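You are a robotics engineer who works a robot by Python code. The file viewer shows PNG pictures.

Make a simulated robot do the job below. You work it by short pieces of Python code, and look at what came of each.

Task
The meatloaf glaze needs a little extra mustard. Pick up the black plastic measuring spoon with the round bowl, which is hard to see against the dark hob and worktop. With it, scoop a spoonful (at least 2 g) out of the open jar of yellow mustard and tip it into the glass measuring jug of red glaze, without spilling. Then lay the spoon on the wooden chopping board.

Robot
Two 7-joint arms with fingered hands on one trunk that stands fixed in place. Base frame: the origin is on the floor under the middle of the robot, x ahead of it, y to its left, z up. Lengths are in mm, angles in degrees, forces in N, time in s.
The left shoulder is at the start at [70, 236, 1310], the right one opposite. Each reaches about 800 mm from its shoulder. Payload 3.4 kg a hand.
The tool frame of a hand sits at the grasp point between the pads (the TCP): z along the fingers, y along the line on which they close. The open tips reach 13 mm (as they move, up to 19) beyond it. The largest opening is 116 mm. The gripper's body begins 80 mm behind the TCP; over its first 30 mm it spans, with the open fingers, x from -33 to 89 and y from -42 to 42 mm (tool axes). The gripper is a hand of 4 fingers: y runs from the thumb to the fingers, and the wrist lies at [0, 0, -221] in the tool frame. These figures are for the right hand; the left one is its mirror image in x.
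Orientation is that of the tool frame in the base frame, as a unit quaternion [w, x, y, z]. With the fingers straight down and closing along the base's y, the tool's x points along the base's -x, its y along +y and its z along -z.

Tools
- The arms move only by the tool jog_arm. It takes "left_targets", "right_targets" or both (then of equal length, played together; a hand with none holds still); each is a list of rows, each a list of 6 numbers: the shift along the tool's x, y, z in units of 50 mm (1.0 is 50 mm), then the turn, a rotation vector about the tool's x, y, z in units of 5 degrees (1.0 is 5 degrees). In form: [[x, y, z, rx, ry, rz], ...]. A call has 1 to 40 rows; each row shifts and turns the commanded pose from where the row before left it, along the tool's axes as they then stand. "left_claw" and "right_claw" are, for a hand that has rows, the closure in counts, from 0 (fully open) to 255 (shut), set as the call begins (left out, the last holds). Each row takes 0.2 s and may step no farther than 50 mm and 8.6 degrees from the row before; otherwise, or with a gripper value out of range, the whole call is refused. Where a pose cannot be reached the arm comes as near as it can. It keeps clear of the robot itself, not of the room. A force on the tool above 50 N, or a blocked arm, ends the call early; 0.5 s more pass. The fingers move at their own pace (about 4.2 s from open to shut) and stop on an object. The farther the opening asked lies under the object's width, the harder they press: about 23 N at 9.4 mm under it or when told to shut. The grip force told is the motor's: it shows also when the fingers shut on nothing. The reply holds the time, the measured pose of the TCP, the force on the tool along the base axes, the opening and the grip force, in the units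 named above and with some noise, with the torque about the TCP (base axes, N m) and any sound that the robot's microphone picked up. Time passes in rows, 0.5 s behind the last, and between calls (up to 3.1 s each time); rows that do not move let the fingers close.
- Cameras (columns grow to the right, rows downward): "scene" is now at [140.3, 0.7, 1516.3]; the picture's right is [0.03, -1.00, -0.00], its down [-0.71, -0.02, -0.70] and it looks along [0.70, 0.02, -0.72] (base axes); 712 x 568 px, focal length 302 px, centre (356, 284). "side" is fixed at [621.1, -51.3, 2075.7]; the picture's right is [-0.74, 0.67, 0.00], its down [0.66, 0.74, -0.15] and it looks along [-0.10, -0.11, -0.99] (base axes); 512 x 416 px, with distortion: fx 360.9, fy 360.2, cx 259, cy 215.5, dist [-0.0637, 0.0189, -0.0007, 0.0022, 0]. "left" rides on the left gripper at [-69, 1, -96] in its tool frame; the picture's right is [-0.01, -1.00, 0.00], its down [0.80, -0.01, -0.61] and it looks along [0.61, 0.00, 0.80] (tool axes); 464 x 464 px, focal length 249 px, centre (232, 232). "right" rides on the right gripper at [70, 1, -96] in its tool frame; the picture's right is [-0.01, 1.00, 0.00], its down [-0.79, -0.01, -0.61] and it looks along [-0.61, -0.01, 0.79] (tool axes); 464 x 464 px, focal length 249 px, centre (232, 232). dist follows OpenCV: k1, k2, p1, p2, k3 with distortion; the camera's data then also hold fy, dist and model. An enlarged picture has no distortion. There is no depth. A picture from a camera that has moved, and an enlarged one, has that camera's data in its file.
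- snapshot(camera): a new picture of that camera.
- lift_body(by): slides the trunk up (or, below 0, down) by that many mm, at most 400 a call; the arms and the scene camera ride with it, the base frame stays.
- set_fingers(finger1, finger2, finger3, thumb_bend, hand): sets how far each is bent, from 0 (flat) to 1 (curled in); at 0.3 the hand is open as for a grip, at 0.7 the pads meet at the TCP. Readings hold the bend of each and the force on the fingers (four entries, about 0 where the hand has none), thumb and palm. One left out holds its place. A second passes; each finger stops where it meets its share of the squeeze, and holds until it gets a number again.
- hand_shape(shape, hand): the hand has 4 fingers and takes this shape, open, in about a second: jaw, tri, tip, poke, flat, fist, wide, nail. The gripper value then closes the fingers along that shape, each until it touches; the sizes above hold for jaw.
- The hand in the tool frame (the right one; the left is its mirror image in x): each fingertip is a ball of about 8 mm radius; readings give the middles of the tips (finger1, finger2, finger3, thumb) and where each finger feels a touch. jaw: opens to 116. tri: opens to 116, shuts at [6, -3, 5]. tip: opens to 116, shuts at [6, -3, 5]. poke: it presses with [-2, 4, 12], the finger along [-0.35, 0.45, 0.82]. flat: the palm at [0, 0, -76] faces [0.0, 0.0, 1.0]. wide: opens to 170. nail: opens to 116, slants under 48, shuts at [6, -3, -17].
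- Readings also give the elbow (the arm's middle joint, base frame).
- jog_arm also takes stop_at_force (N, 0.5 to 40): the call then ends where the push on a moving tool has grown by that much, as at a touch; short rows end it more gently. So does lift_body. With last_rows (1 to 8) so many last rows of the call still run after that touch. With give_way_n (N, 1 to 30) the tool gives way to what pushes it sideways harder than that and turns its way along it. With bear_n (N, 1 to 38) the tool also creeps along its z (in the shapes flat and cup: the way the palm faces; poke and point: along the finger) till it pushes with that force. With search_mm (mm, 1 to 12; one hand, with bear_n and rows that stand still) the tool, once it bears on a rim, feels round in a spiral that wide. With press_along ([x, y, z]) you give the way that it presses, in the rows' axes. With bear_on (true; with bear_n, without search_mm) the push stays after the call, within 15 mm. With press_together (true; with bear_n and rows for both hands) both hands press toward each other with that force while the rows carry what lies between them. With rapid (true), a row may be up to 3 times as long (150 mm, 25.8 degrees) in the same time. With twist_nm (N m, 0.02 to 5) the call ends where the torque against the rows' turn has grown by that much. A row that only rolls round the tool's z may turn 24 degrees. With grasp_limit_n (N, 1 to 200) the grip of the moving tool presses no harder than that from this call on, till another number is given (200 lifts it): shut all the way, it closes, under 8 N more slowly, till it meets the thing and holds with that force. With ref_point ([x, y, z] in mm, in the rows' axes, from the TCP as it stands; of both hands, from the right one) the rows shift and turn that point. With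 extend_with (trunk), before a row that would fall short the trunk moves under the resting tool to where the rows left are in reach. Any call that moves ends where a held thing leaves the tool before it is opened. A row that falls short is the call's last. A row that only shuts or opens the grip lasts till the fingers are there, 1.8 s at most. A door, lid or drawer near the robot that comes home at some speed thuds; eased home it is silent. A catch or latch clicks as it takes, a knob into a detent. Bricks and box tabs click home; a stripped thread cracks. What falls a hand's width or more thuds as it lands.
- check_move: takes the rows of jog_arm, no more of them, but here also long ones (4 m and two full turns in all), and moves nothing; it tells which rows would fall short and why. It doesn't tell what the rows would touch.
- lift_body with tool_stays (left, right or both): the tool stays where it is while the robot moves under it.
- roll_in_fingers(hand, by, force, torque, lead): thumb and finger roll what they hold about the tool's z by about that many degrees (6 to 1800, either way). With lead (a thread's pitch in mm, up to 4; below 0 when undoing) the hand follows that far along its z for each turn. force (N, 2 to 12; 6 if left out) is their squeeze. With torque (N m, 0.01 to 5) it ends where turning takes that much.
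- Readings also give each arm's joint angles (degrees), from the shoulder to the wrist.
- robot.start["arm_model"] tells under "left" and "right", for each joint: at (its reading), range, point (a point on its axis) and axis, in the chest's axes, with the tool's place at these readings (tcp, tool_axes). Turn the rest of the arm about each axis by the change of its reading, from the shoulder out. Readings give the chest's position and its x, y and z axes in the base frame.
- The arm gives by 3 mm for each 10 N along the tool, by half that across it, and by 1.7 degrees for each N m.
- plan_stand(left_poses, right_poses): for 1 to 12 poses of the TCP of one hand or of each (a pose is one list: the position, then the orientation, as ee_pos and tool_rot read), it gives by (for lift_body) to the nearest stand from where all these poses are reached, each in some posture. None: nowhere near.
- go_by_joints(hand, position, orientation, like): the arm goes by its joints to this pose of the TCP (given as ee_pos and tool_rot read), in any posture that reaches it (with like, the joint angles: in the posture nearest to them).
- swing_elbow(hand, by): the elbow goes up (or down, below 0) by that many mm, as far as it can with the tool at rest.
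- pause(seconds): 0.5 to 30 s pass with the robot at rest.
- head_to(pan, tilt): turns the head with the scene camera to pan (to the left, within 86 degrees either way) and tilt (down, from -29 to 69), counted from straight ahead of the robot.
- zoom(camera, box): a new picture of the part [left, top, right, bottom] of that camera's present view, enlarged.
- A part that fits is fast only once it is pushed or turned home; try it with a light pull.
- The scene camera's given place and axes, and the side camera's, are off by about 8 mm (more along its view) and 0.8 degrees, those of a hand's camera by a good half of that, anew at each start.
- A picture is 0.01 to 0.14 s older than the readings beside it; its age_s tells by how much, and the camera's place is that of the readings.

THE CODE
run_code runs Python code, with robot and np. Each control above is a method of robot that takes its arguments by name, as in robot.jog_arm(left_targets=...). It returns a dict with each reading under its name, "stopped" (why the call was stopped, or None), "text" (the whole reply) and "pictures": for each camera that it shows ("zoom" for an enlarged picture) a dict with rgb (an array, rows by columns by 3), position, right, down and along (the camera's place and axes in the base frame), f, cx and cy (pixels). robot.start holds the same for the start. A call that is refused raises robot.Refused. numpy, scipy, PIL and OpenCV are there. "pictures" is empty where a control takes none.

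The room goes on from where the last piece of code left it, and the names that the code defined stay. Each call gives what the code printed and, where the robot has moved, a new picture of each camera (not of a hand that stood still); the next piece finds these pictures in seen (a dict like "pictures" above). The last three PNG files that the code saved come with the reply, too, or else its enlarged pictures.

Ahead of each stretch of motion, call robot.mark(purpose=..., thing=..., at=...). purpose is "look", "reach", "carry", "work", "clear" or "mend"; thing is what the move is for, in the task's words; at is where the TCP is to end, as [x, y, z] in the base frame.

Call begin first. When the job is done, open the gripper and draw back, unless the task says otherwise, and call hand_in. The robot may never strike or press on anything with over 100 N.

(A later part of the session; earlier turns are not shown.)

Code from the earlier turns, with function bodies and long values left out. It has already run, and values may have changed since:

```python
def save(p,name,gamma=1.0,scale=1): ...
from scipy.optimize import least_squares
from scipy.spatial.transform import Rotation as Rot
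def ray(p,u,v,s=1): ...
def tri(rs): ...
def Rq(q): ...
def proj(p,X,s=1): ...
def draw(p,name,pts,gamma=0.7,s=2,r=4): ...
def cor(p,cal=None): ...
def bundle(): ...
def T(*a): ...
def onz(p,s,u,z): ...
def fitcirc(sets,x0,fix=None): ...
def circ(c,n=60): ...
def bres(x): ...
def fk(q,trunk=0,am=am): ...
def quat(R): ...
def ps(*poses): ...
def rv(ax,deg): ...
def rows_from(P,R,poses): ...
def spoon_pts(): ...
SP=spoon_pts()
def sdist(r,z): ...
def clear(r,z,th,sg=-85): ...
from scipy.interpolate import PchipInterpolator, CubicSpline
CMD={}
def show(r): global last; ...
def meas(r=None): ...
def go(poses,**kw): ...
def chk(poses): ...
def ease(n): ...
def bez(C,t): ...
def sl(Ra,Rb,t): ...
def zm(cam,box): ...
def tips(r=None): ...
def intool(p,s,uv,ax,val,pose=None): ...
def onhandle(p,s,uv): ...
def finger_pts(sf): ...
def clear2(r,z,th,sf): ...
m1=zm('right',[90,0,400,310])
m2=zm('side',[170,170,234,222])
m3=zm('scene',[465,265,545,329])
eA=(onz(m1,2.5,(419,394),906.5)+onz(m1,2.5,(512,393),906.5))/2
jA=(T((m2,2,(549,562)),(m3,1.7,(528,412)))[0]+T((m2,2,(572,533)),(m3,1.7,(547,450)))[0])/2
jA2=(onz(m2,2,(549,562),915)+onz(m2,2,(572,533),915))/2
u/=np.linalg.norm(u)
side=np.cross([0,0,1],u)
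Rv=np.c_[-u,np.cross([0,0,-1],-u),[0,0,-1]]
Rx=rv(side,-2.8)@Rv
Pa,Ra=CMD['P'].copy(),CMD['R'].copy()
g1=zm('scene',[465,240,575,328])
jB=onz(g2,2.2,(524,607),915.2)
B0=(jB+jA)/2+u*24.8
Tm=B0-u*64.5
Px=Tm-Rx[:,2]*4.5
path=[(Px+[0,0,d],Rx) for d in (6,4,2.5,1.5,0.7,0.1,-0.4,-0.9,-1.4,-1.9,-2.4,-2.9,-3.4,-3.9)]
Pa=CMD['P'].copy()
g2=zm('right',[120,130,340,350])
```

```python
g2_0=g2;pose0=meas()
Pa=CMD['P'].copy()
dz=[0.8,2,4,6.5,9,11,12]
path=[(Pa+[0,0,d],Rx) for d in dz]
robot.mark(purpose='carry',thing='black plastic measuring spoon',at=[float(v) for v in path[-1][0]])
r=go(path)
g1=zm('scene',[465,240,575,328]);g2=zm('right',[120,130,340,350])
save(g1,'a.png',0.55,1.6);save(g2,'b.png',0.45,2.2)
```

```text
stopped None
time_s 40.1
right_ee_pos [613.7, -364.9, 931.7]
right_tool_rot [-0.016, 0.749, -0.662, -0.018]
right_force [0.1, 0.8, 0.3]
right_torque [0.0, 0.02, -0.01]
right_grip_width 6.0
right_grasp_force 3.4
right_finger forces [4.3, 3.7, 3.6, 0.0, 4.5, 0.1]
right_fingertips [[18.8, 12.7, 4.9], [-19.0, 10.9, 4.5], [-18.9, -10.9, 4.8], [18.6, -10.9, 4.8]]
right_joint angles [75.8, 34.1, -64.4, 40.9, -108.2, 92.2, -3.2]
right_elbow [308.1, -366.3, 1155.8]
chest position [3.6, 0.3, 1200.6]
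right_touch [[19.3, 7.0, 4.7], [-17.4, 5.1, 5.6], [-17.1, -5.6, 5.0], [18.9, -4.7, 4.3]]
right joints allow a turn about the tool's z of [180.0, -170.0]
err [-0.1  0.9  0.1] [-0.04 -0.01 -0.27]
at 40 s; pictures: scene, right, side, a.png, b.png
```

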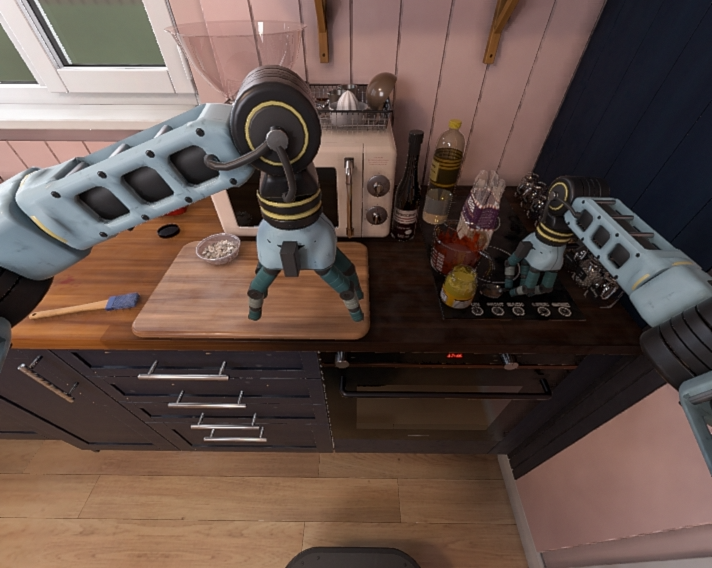

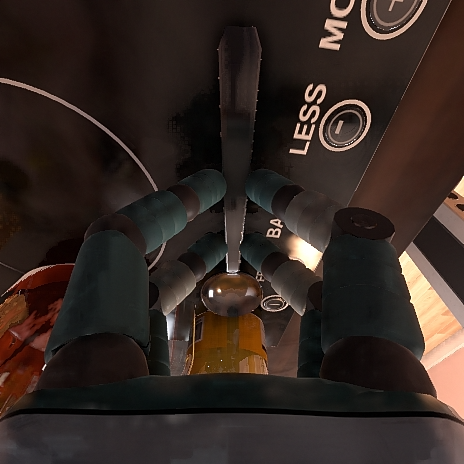

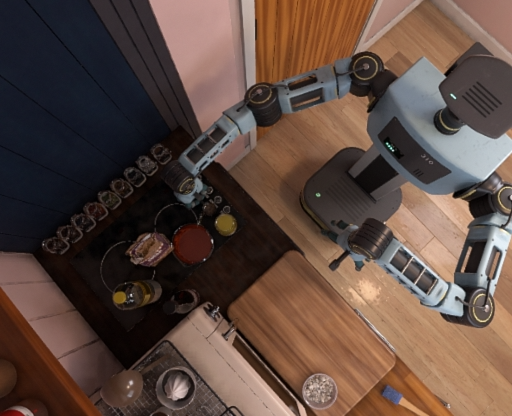

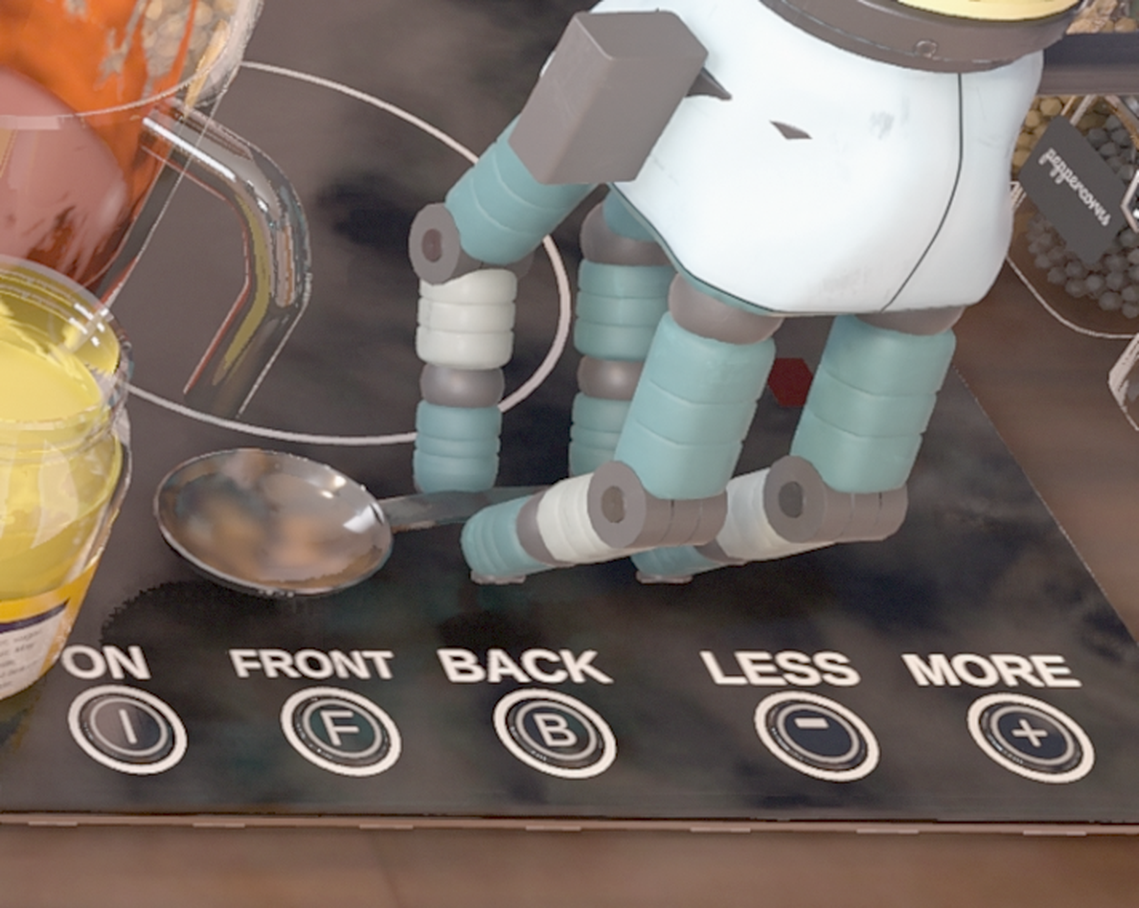

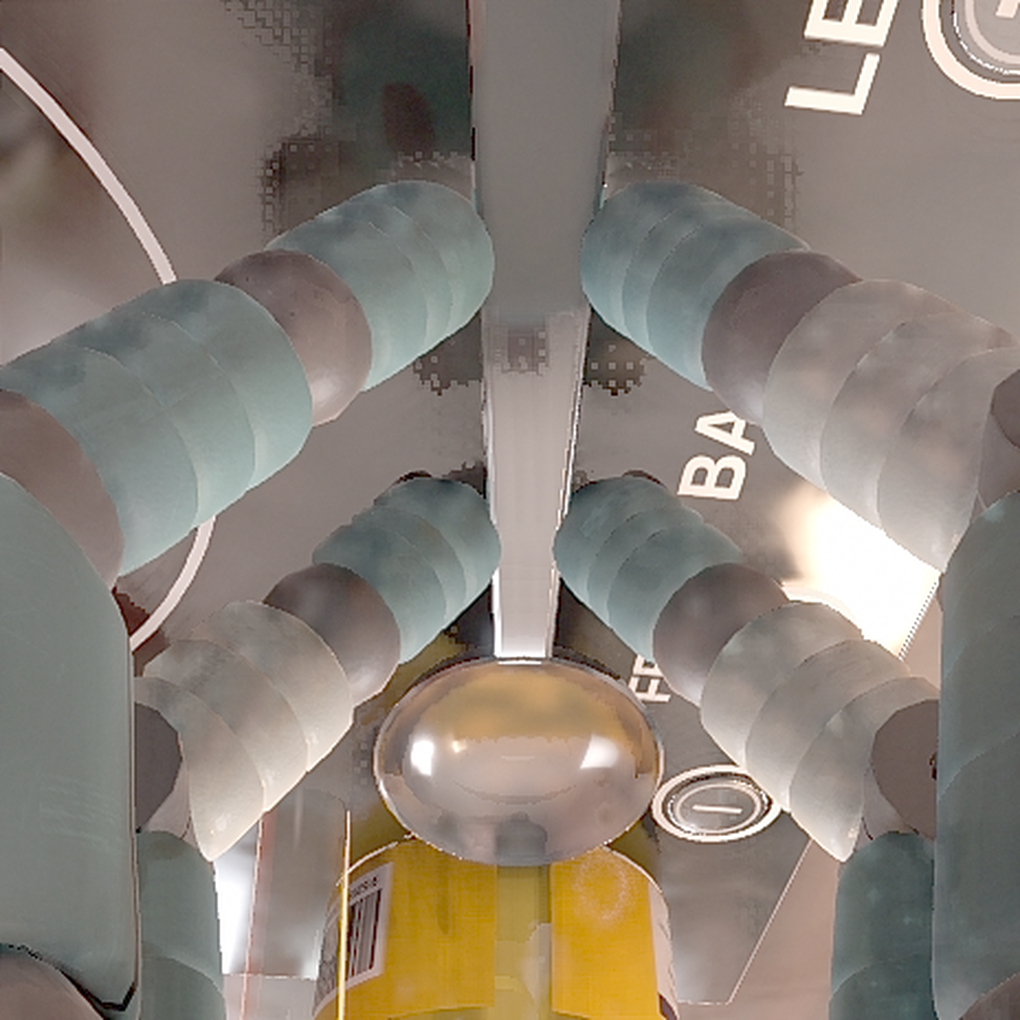

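```python
bs=[(g2,2.2,[(375,765),(403,700),(455,670),(520,661),(590,673),(638,705),(662,765),(630,828),(575,857),(518,865),(460,855),(405,825)]),
(g1,1.6,[(153,505),(175,468),(240,449),(310,461),(365,492),(393,540),(368,578),(295,594),(230,583),(175,550)])]
def fitbowl(bs,c0,R0,pr=(0.3,0.3,3)):
    def res(x):
        R=R0@Rot.from_rotvec(np.radians(x[3:])).as_matrix();c=x[:3];r=[]
        for p,s,pts in bs:
            for uv in pts:
                o,d=ray(cor(p),*uv,s);t=((c-o)@R[:,2])/(d@R[:,2]);q=R.T@(o+t*d-c)
                r.append((np.hypot(q[0]/24.65,q[1]/20.95)-1)*22)
        return np.r_[r,x[3:]*pr]
    so=least_squares(res,np.r_[c0,0,0,0]);return so.x[:3],R0@Rot.from_rotvec(np.radians(so.x[3:])).as_matrix(),so
Pm,Rm=meas()
rr=dict(seen['right']);rr['cam']='right'
e_=onz(rr,1,(240.5,26.5),906.8+11.8);j_=onz(g2,2.2,(522,660),915.3+11.8);print(e_,j_)
us=j_-e_;us[2]=0;us/=np.linalg.norm(us)
Rs0=np.c_[us,np.cross([0,0,1],us),[0,0,1]]
c,Rs,so=fitbowl(bs,B0+[0,0,12],Rs0);print(c,so.x[3:],so.fun)
bT=Rm.T@(c-Pm);RT=Rm.T@Rs;print(bT,RT)
g3=zm('side',[180,180,244,232]);rimpts=SP[:360:5]
draw(cor(g3),'a.png',np.r_[rimpts@Rs.T+c,circ([601.58,-226.31,983.6,23.7])],gamma=0.55,s=2.3,r=2)
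```

```text
[ 621.91 -439.06  918.6 ] [ 610.07 -322.42  927.1 ]
[ 606.46 -299.67  927.89] [-1.32  0.18  0.01] [ 1.14  1.01  0.35 -0.67 -1.16 -1.57 -1.44 -0.38  0.19  0.51  0.52  0.96 -0.82 -1.39 -1.03 -0.64  0.29  1.69  1.66  0.98  0.81  0.02 -0.4   0.05
  0.02]
[-65.36  -0.83   6.96] [[-1.   -0.02 -0.05]
 [-0.02  1.    0.02]
 [ 0.05  0.02 -1.  ]]
at 40 s; pictures: a.png
```

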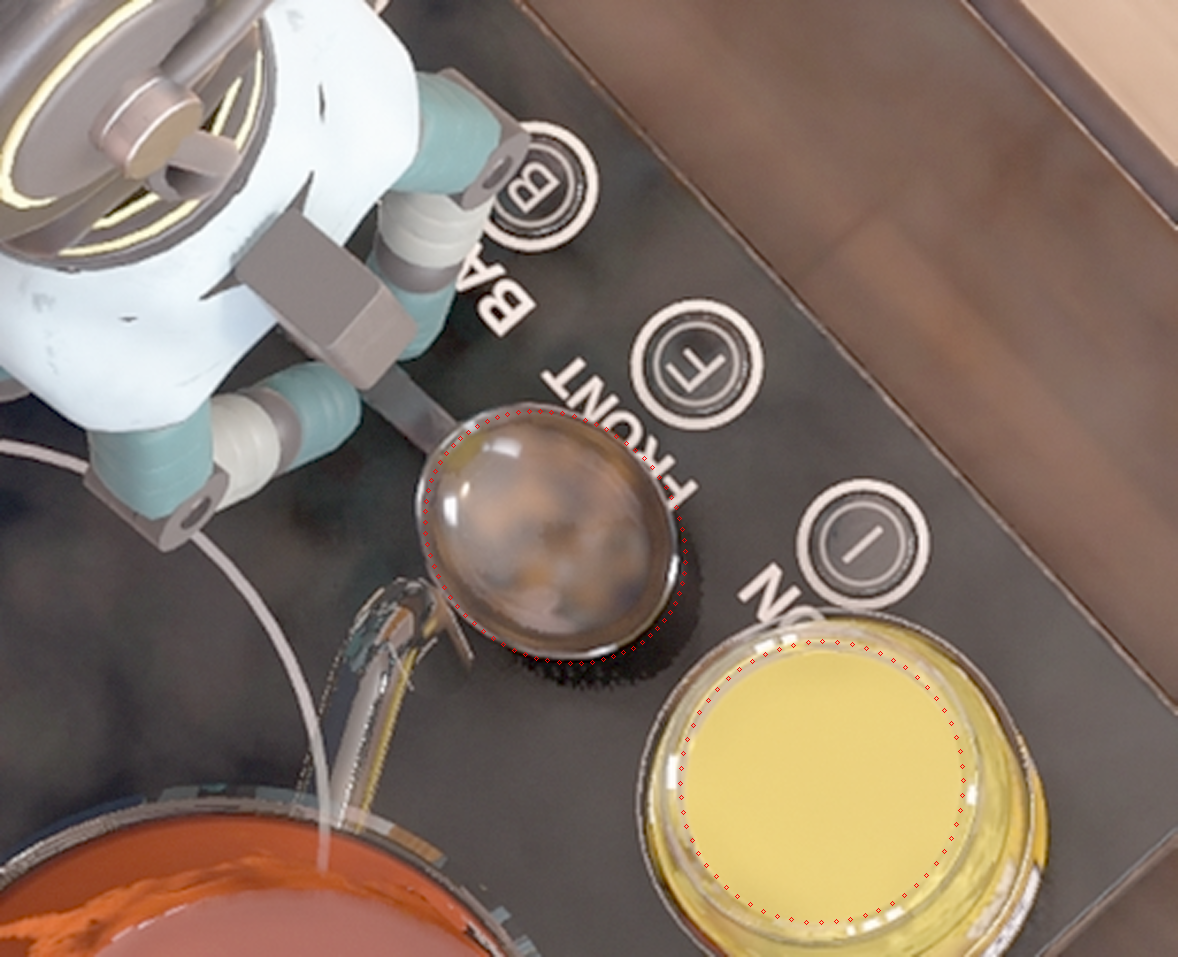

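```python
bT=np.array([-64.6,-0.85,7.4])
def Rsp(az,th,ro=0): return rv([0,0,1],az)@rv([0,1,0],th)@rv([1,0,0],ro)
def tool(c,Rs):
    R=Rs@RT.T;return np.array(c,float)-R@bT,R
def bowl(P,R): return P+R@bT,R@RT
J=np.array([601.6,-226.35]);AZ=97.
ua=np.array([np.cos(np.radians(AZ)),np.sin(np.radians(AZ))])
def injar(r,z,th,off=(0,0,0)): return tool(np.r_[J+ua*r,z]+off,Rsp(AZ,th))
c0,Rs0=bowl(CMD['P'],CMD['R']);print(c0)
key=np.array([c0,c0+[-9,-4,8],c0+[-12,-4,45],[596,-291,1010],[600,-255,1022],[J[0],J[1],1008]])
tk=np.r_[0,np.cumsum(np.linalg.norm(np.diff(key,axis=0),axis=1))];tk/=tk[-1]
f=PchipInterpolator(tk,key)
def sm(x): x=np.clip(x,0,1);return x*x*(3-2*x)
path=[tool(f(t),sl(Rs0,Rsp(AZ,42),sm((t-0.15)/0.85))) for t in ease(18)]
def jarclear(P_,R_):
    c,Rs=bowl(P_,R_);W=SP@Rs.T+c;d=sdist(np.hypot(W[:,0]-J[0],W[:,1]-J[1]),W[:,2])
    K_=np.array([[11,4.8,8.2],[22,-11,8.7],[38,-35,11.5],[26,-76,11.5]]);t=np.linspace(0,3,31)
    Q=np.array([np.interp(t,range(4),K_[:,i]) for i in range(3)]).T
    F=np.concatenate([np.c_[np.full(31,x),sg*Q[:,0],Q[:,1]] for x in (-19,19) for sg in(1,-1)]);rad=np.tile(Q[:,2],4)
    N=np.array([[x,sg*y,z] for x in(-23.5,-14.5) for sg in (1,-1) for y,z in((11.5,14),(17,10))]);F=np.r_[F,N];rad=np.r_[rad,np.full(len(N),0.3)]
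    F=F@R_.T+P_;df=sdist(np.hypot(F[:,0]-J[0],F[:,1]-J[1]),F[:,2])-rad
    return np.round([d[:360].min(),d[360:].min(),df.min()],1)
for p in path: print(bowl(*p)[0],jarclear(*p))
chk(path)
robot.mark(purpose='carry',thing='black plastic measuring spoon',at=[float(v) for v in path[-1][0]])
r=go(path)
def look(box_s=[425,235,505,299],box_r=[150,225,320,395]):
    global g1,g2
    g1=zm('scene',box_s);g2=zm('right',box_r)
    c,Rs=bowl(*meas());pts=np.r_[rimpts@Rs.T+c,circ([J[0],J[1],983.6,23.7])]
    draw(cor(g1),'a.png',pts,gamma=0.7,s=1.7,r=2);draw(cor(g2),'b.png',pts,gamma=0.7,s=2.5,r=2)
look()
```

```text
[ 606.37 -301.34  927.36]
[ 605.1  -301.92  928.14] [17.3 66.8 79.2]
[ 601.46 -303.64  930.51] [19.  68.2 80.4]
[ 597.55 -305.31  934.76] [20.8 69.8 81.6]
[ 596.25 -305.34  941.7 ] [20.9 69.8 81.5]
[ 595.18 -305.34  951.75] [21.  69.8 81.4]
[ 594.51 -305.34  963.91] [21.4 69.9 81.6]
[ 594.39 -305.12  976.4 ] [25.2 71.5 83.4]
[ 594.75 -301.99  990.34] [25.7 73.9 85.6]
[ 595.42 -296.15 1003.34] [24.3 71.9 83.9]
[ 596.23 -289.06 1011.53] [23.4 69.6 81.6]
[ 597.61 -277.85 1017.18] [21.2 64.6 76.7]
[ 599.11 -264.7  1020.95] [21.9 59.7 71.5]
[ 600.11 -253.43 1021.95] [23.  56.1 67.4]
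[ 600.73 -244.33 1019.86] [22.9 52.  62.2]
[ 601.17 -236.84 1016.03] [20.5 47.5 56.5]
[ 601.43 -231.18 1012.04] [15.8 43.5 51.3]
[ 601.56 -227.6  1009.1 ] [11.4 40.7 47.6]
[ 601.6  -226.35 1008.  ] [ 9.8 39.7 46.3]
18 max step 20.62767567818621 6.075830127492331
every row is in reach
right fingertips at the last pose, as now bent (base frame): [[598.0, -290.0, 1063.0], [596.0, -261.0, 1039.0], [617.0, -258.0, 1038.0], [622.0, -287.0, 1062.0]]
stopped None
time_s 44.3
right_ee_pos [608.4, -269.1, 1054.6]
right_tool_rot [0.232, 0.709, -0.623, 0.236]
right_force [0.3, 0.7, 0.3]
right_torque [0.0, -0.01, 0.0]
right_grip_width 6.0
right_grasp_force 4.2
right_finger forces [4.2, 3.9, 3.6, 0.1, 4.5, 0.0]
right_fingertips [[18.8, 12.7, 4.9], [-19.0, 10.9, 4.5], [-18.9, -10.9, 4.8], [18.6, -10.9, 4.8]]
right_joint angles [96.3, 18.6, -96.1, 56.9, -116.5, 110.1, 24.5]
right_elbow [337.4, -298.5, 1227.8]
chest position [3.2, -0.2, 1201.8]
right_touch [[18.0, 6.9, 5.3], [-18.4, 5.3, 5.5], [-18.2, -5.2, 4.6], [18.8, -4.9, 4.7]]
right joints allow a turn about the tool's z of [150.0, -200.0]
err [0.59 2.34 0.16] [ 0.42  0.24 -0.38]
at 44 s; pictures: scene, right, side, a.png, b.png
```

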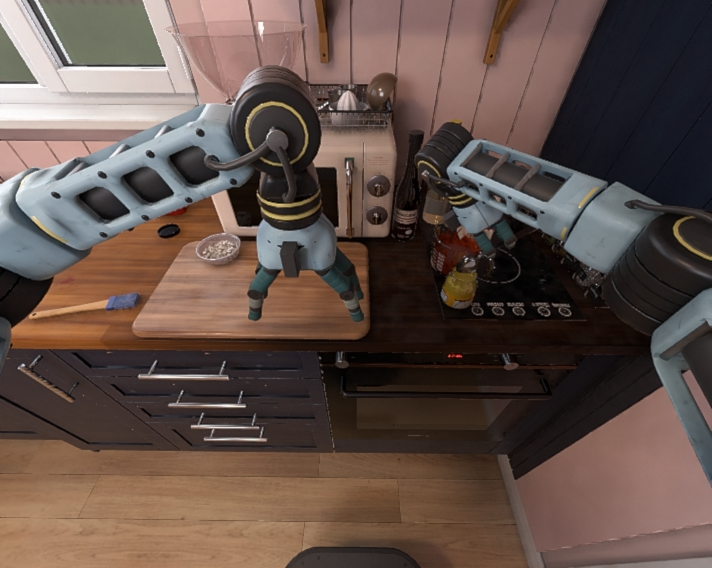

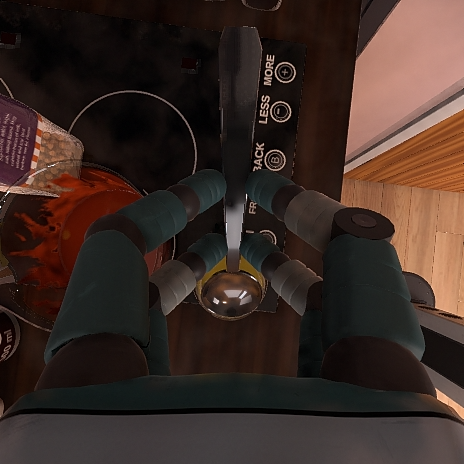

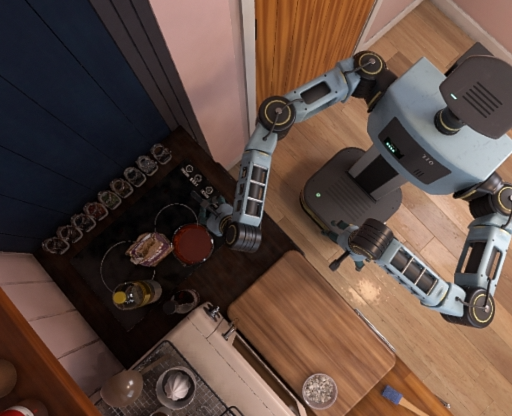

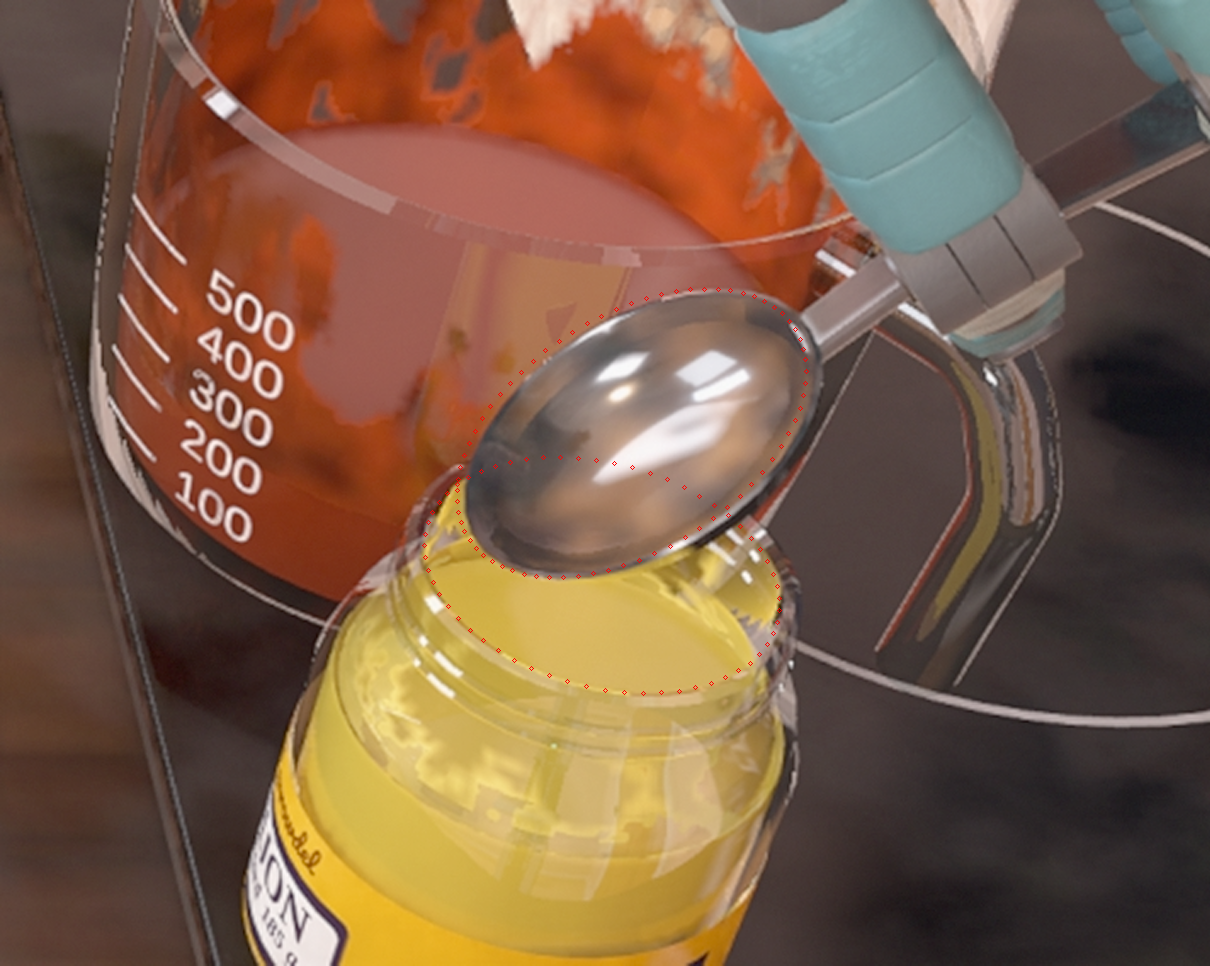

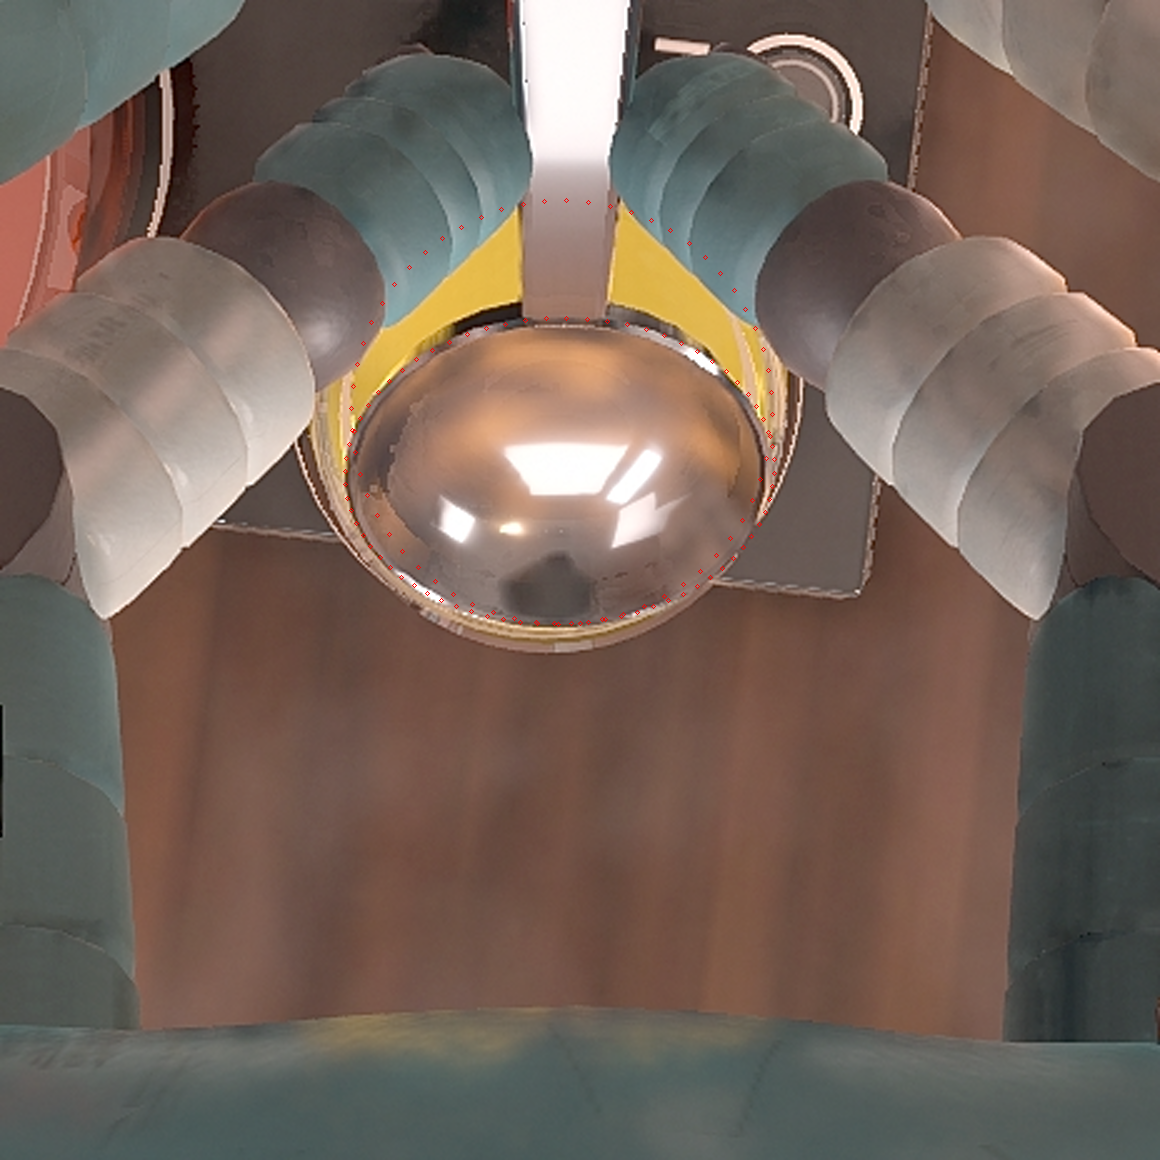

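```python
prof_true=np.array([[31,908],[31,959],[23.7,969],[23.7,983.6],[26.3,983.6],[26.3,971],[33.7,960],[33.7,905]])
prof=np.array([[27.5,908],[27.5,960],[23.7,967],[23.7,983.6],[26.3,983.6],[26.3,971],[33.7,960],[33.7,905]])
for z in (990,985,980,975,970,965,960,956,952,950,948):
    s=''
    for th in (10,20,28,34,40,46,52,58,64,70):
        best=max(((min(jarclear(*injar(r_,z,th))),r_) for r_ in np.arange(-3,16,1.)))
        s+=' %d:%.1f@%d'%(th,best[0],best[1]) if best[0]>1 else ''
    print(z,s)
chk([injar(0,1008-58*t,42+24*t) for t in np.linspace(0.1,1,10)])
```

```text
990  10:3.2@-3 20:3.5@-3 28:4.0@-3 34:4.0@-3 40:3.9@-3 46:3.9@-3 52:3.7@-2 58:3.6@-2 64:3.6@-3 70:3.5@-1
985  20:2.4@-2 28:2.9@-1 34:2.9@-1 40:2.9@-2 46:2.9@-1 52:2.9@-1 58:2.9@-1 64:2.9@-1 70:2.9@-1
980  28:1.9@0 34:2.8@0 40:2.8@0 46:2.8@0 52:2.8@0 58:2.8@1 64:2.8@1 70:2.8@1
975  28:1.5@1 34:2.6@0 40:2.8@0 46:2.8@0 52:2.8@0 58:2.8@1 64:2.8@1 70:2.8@1
970  34:1.6@4 40:2.7@1 46:2.8@0 52:2.8@0 58:2.8@1 64:2.8@1 70:2.8@1
965  40:2.7@5 46:2.9@2 52:2.9@2 58:2.9@1 64:2.9@1 70:2.9@1
960  46:1.6@3 52:4.0@4 58:3.8@5 64:3.7@4 70:3.6@4
956  58:2.8@-1 64:4.8@7 70:4.9@4
952  58:1.5@12 64:3.5@10 70:5.2@7
950  64:3.0@11 70:4.4@9
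948  64:2.6@11 70:3.5@8
10 max step 5.423911101955685 2.4000000000000146
every row is in reach
right fingertips at the last pose, as now bent (base frame): [[594.0, -262.0, 1026.0], [593.0, -245.0, 992.0], [615.0, -243.0, 991.0], [618.0, -260.0, 1025.0]]
at 44 s; pictures: scene, side
```

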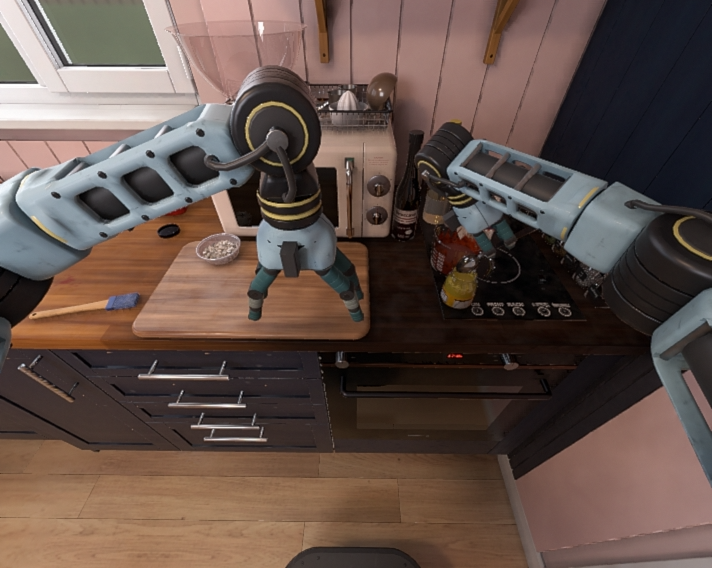

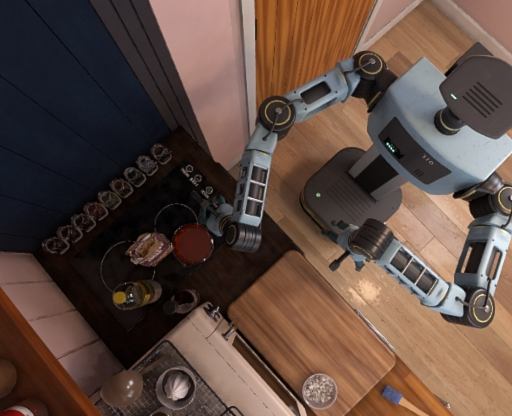

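```python
OFF=np.array([0.2,-1.0,0])
def jpath(keys,n,off=None):
    keys=np.array(keys,float);d=np.r_[0,np.cumsum(np.linalg.norm(np.diff(keys,axis=0)*[1,1,0.7],axis=1))];f=PchipInterpolator(d/d[-1],keys)
    ks=[f(t) for t in ease(n)]
    print('clear',[float(min(jarclear(*injar(*k)))) for k in ks])
    return [injar(*k,off=OFF if off is None else off) for k in ks]
path=jpath([(0.8,1008,42),(-1,994,50),(0,980,58),(1,970,63),(3,962,66)],14)
robot.mark(purpose='work',thing='jar of yellow mustard',at=[float(v) for v in path[-1][0]])
r=go(path);look()
print(bowl(*meas())[0],bowl(CMD['P'],CMD['R'])[0])
```

```text
clear [8.6, 7.4, 6.6, 5.8, 4.6, 3.6, 2.8, 2.8, 2.8, 2.8, 2.7, 2.9, 3.1, 3.2]
stopped None
time_s 48.4
right_ee_pos [604.8, -245.4, 1022.5]
right_tool_rot [0.358, 0.64, -0.565, 0.379]
right_force [1.1, 0.1, -0.3]
right_torque [-0.01, 0.03, -0.02]
right_grip_width 6.0
right_grasp_force 3.8
right_finger forces [4.3, 3.9, 3.7, 0.0, 4.5, 0.0]
right_fingertips [[18.8, 12.7, 4.9], [-19.0, 10.9, 4.5], [-18.9, -10.9, 4.8], [18.6, -10.9, 4.8]]
right_joint angles [91.5, 3.4, -112.3, 47.4, -124.5, 112.9, 30.7]
right_elbow [344.6, -226.5, 1198.6]
chest position [3.1, 0.1, 1202.2]
right_touch [[19.3, 7.0, 4.5], [-17.3, 4.8, 4.6], [-17.9, -5.0, 5.9], [17.7, -5.1, 5.6]]
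right joints allow a turn about the tool's z of [140.0, -200.0]
err [-0.06  1.41 -0.44] [ 0.24  0.06 -0.24]
[ 601.41 -222.7   961.66] [ 601.43 -224.37  962.  ]
at 48 s; pictures: scene, right, side, a.png, b.png
```

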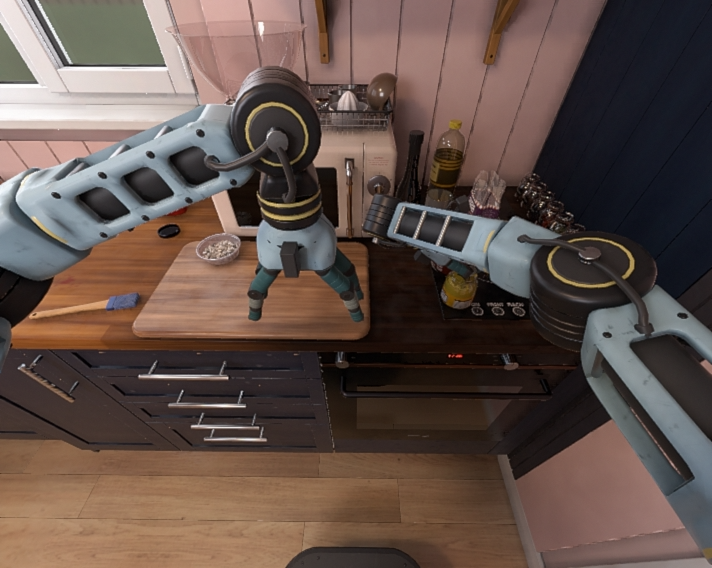

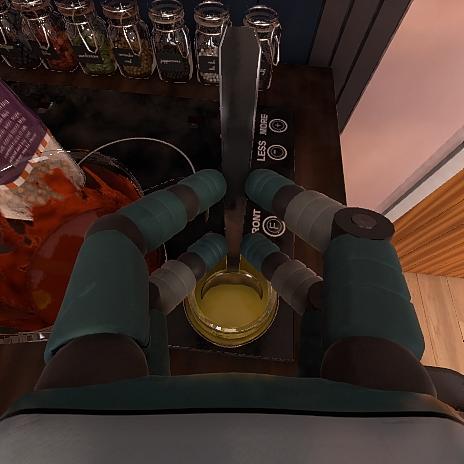

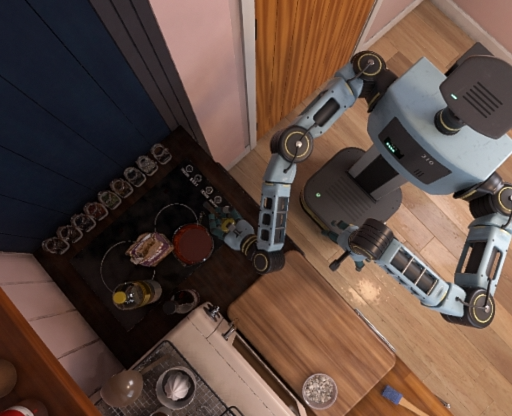

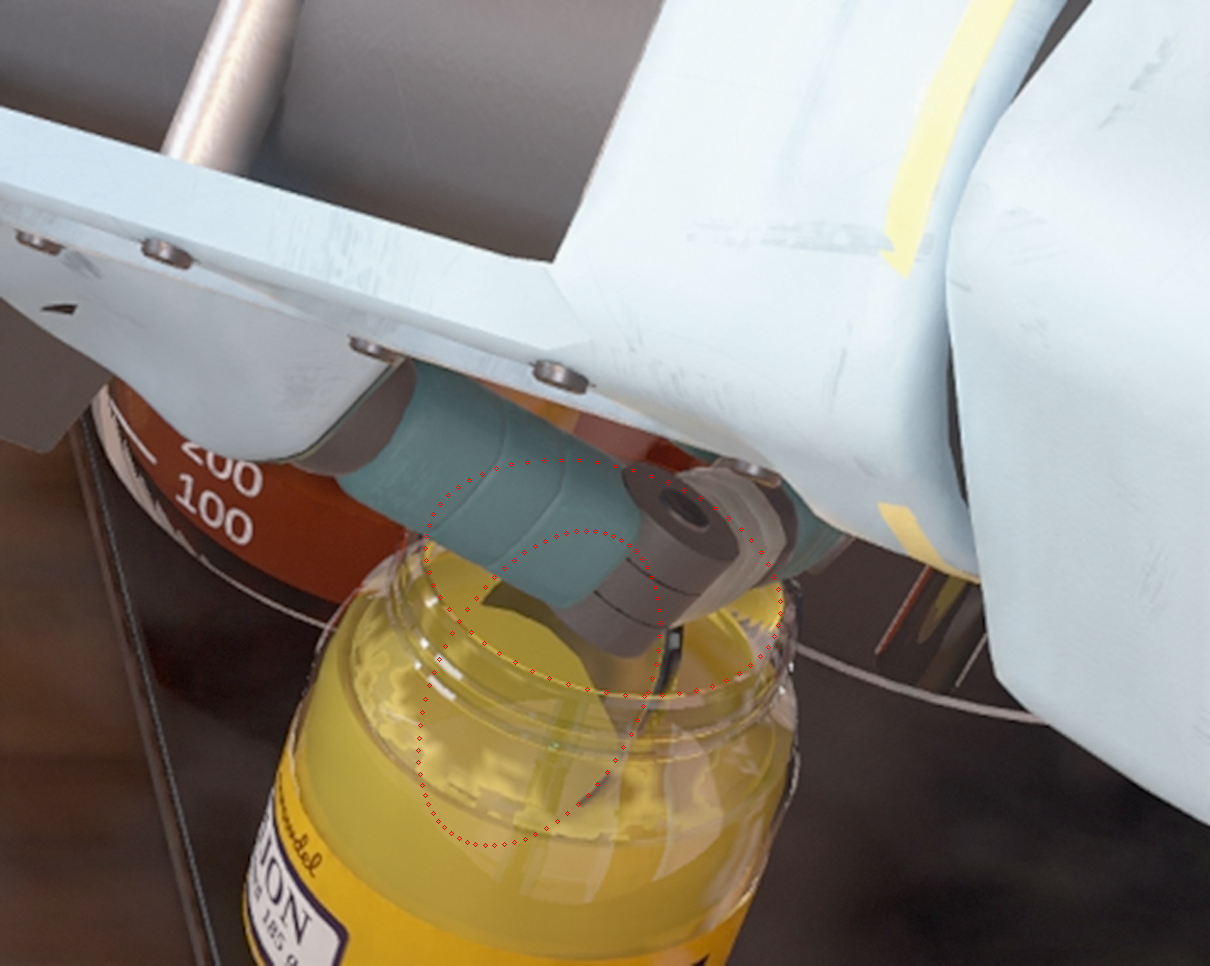

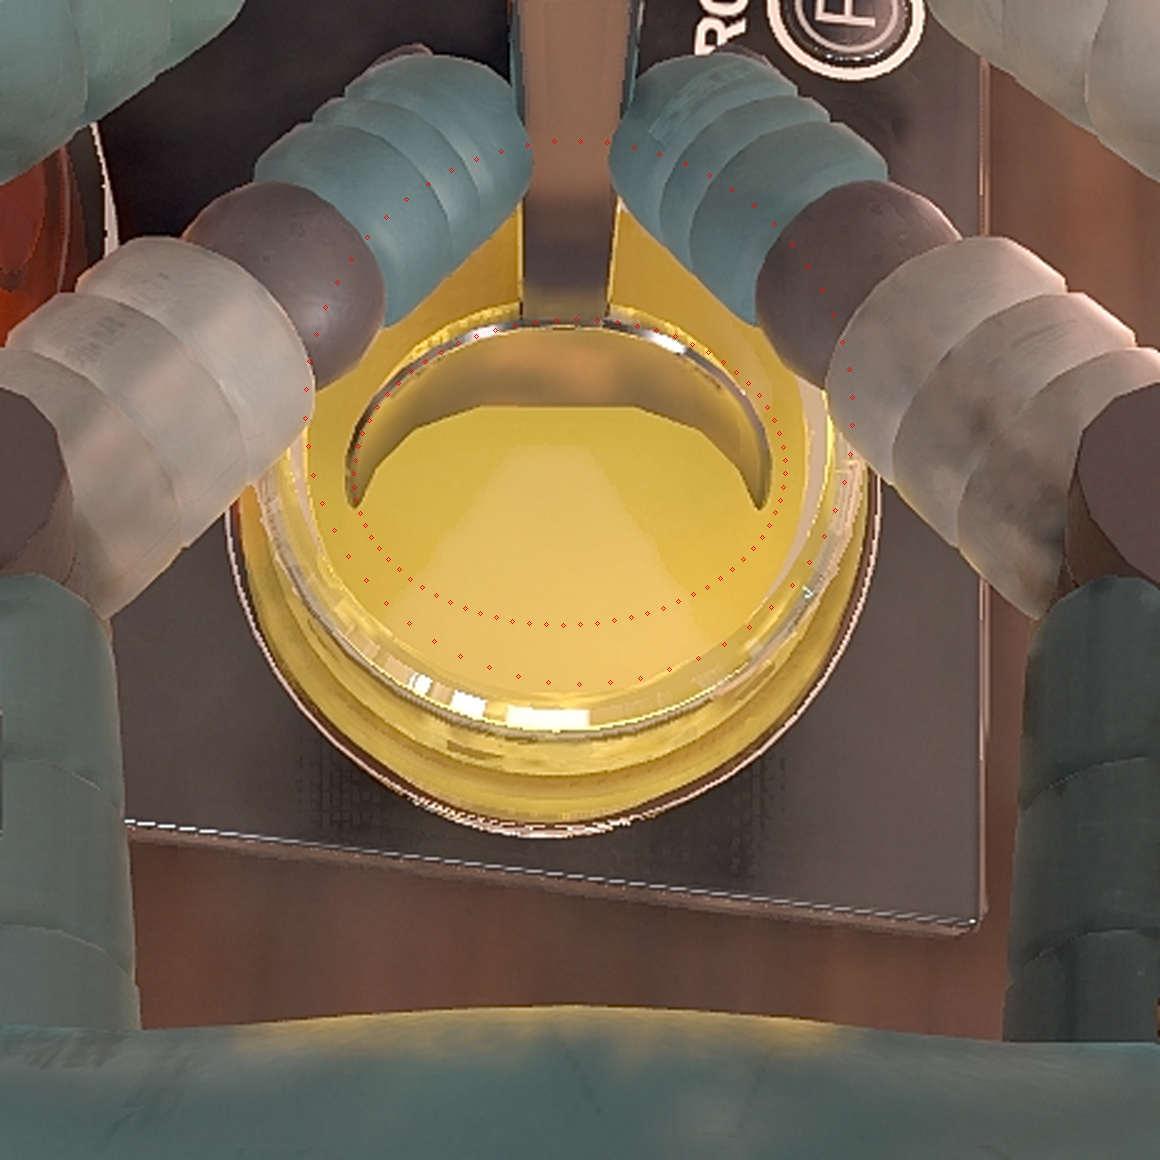

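```python
OFF=np.array([0.7,-0.6,0]);prof=prof_true
down=jpath([(3,962,66),(7,953,68),(9.5,948.5,67.5)],7)
up=jpath([(9.5,948.5,67.5),(11.5,952,62),(10,957,56),(7,961,49.5),(5,965,42),(2,970,38.5),(0.3,975,35),(0,980,32),(-1,985,25),(-1.5,991,11),(-0.5,998,1),(0,1008,0)],18)
chk(down+up)
robot.mark(purpose='work',thing='jar of yellow mustard',at=[float(v) for v in down[-1][0]])
r=go(down)
d2=zm('right',[150,225,320,395]);save(d2,'c.png',0.7,2)
print(bowl(*meas())[0])
if not r['stopped'] and min(r['right_finger forces'][i] for i in (0,1,2,4))>2:
    robot.mark(purpose='work',thing='jar of yellow mustard',at=[float(v) for v in up[-1][0]])
    r=go(up)
look()
```

```text
clear [4.0, 4.5, 5.5, 5.2, 4.0, 3.4, 3.4]
clear [3.4, 3.4, 3.1, 2.1, 2.0, 3.7, 3.0, 2.6, 2.8, 2.6, 1.9, 1.8, 5.1, 8.9, 12.3, 15.4, 17.6, 18.4]
25 max step 7.862221728039355 7.901895108214056
every row is in reach
right fingertips at the last pose, as now bent (base frame): [[601.0, -311.0, 1006.0], [598.0, -273.0, 1008.0], [620.0, -270.0, 1008.0], [625.0, -308.0, 1006.0]]
stopped None
time_s 50.1
right_ee_pos [605.8, -237.0, 1009.9]
right_tool_rot [0.366, 0.634, -0.559, 0.39]
right_force [0.0, -0.2, -0.9]
right_torque [0.01, 0.0, -0.02]
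right_grip_width 6.0
right_grasp_force 4.0
right_finger forces [4.3, 3.9, 3.6, 0.0, 4.4, 0.0]
right_fingertips [[18.8, 12.7, 4.9], [-19.0, 10.9, 4.5], [-18.9, -10.9, 4.8], [18.6, -10.9, 4.8]]
right_joint angles [89.1, -0.1, -113.7, 43.1, -125.6, 112.2, 30.7]
right_elbow [339.7, -211.1, 1185.1]
chest position [3.1, 0.3, 1202.2]
right_touch [[19.0, 7.0, 4.7], [-17.4, 5.4, 4.8], [-19.0, -5.0, 5.2], [17.8, -4.7, 4.9]]
right joints allow a turn about the tool's z of [140.0, -200.0]
err [ 1.43  1.36 -0.11] [-0.07 -0.06 -0.09]
[ 602.67 -216.23  948.36]
stopped None
time_s 54.8
right_ee_pos [612.9, -289.5, 1011.6]
right_tool_rot [-0.007, 0.755, -0.655, -0.027]
right_force [0.8, 0.2, -0.1]
right_torque [0.03, -0.02, -0.01]
right_grip_width 6.1
right_grasp_force 3.9
right_finger forces [3.8, 4.0, 3.8, 0.1, 3.9, 0.0]
right_fingertips [[18.8, 12.7, 4.9], [-19.0, 10.9, 4.5], [-18.9, -10.9, 4.8], [18.8, -11.9, 4.7]]
right_joint angles [90.5, 32.0, -82.8, 48.7, -91.7, 96.6, 8.7]
right_elbow [318.6, -357.0, 1204.3]
chest position [3.8, -1.4, 1201.5]
right_touch [[19.3, 7.8, 5.6], [-17.9, 5.1, 5.3], [-18.1, -4.5, 5.4], [18.6, -6.1, 4.6]]
right joints allow a turn about the tool's z of [160.0, -180.0]
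err [ 2.03  1.78 -0.46] [-0.12  0.09 -0.1 ]
at 55 s; pictures: scene, right, side, c.png, a.png, b.png
```

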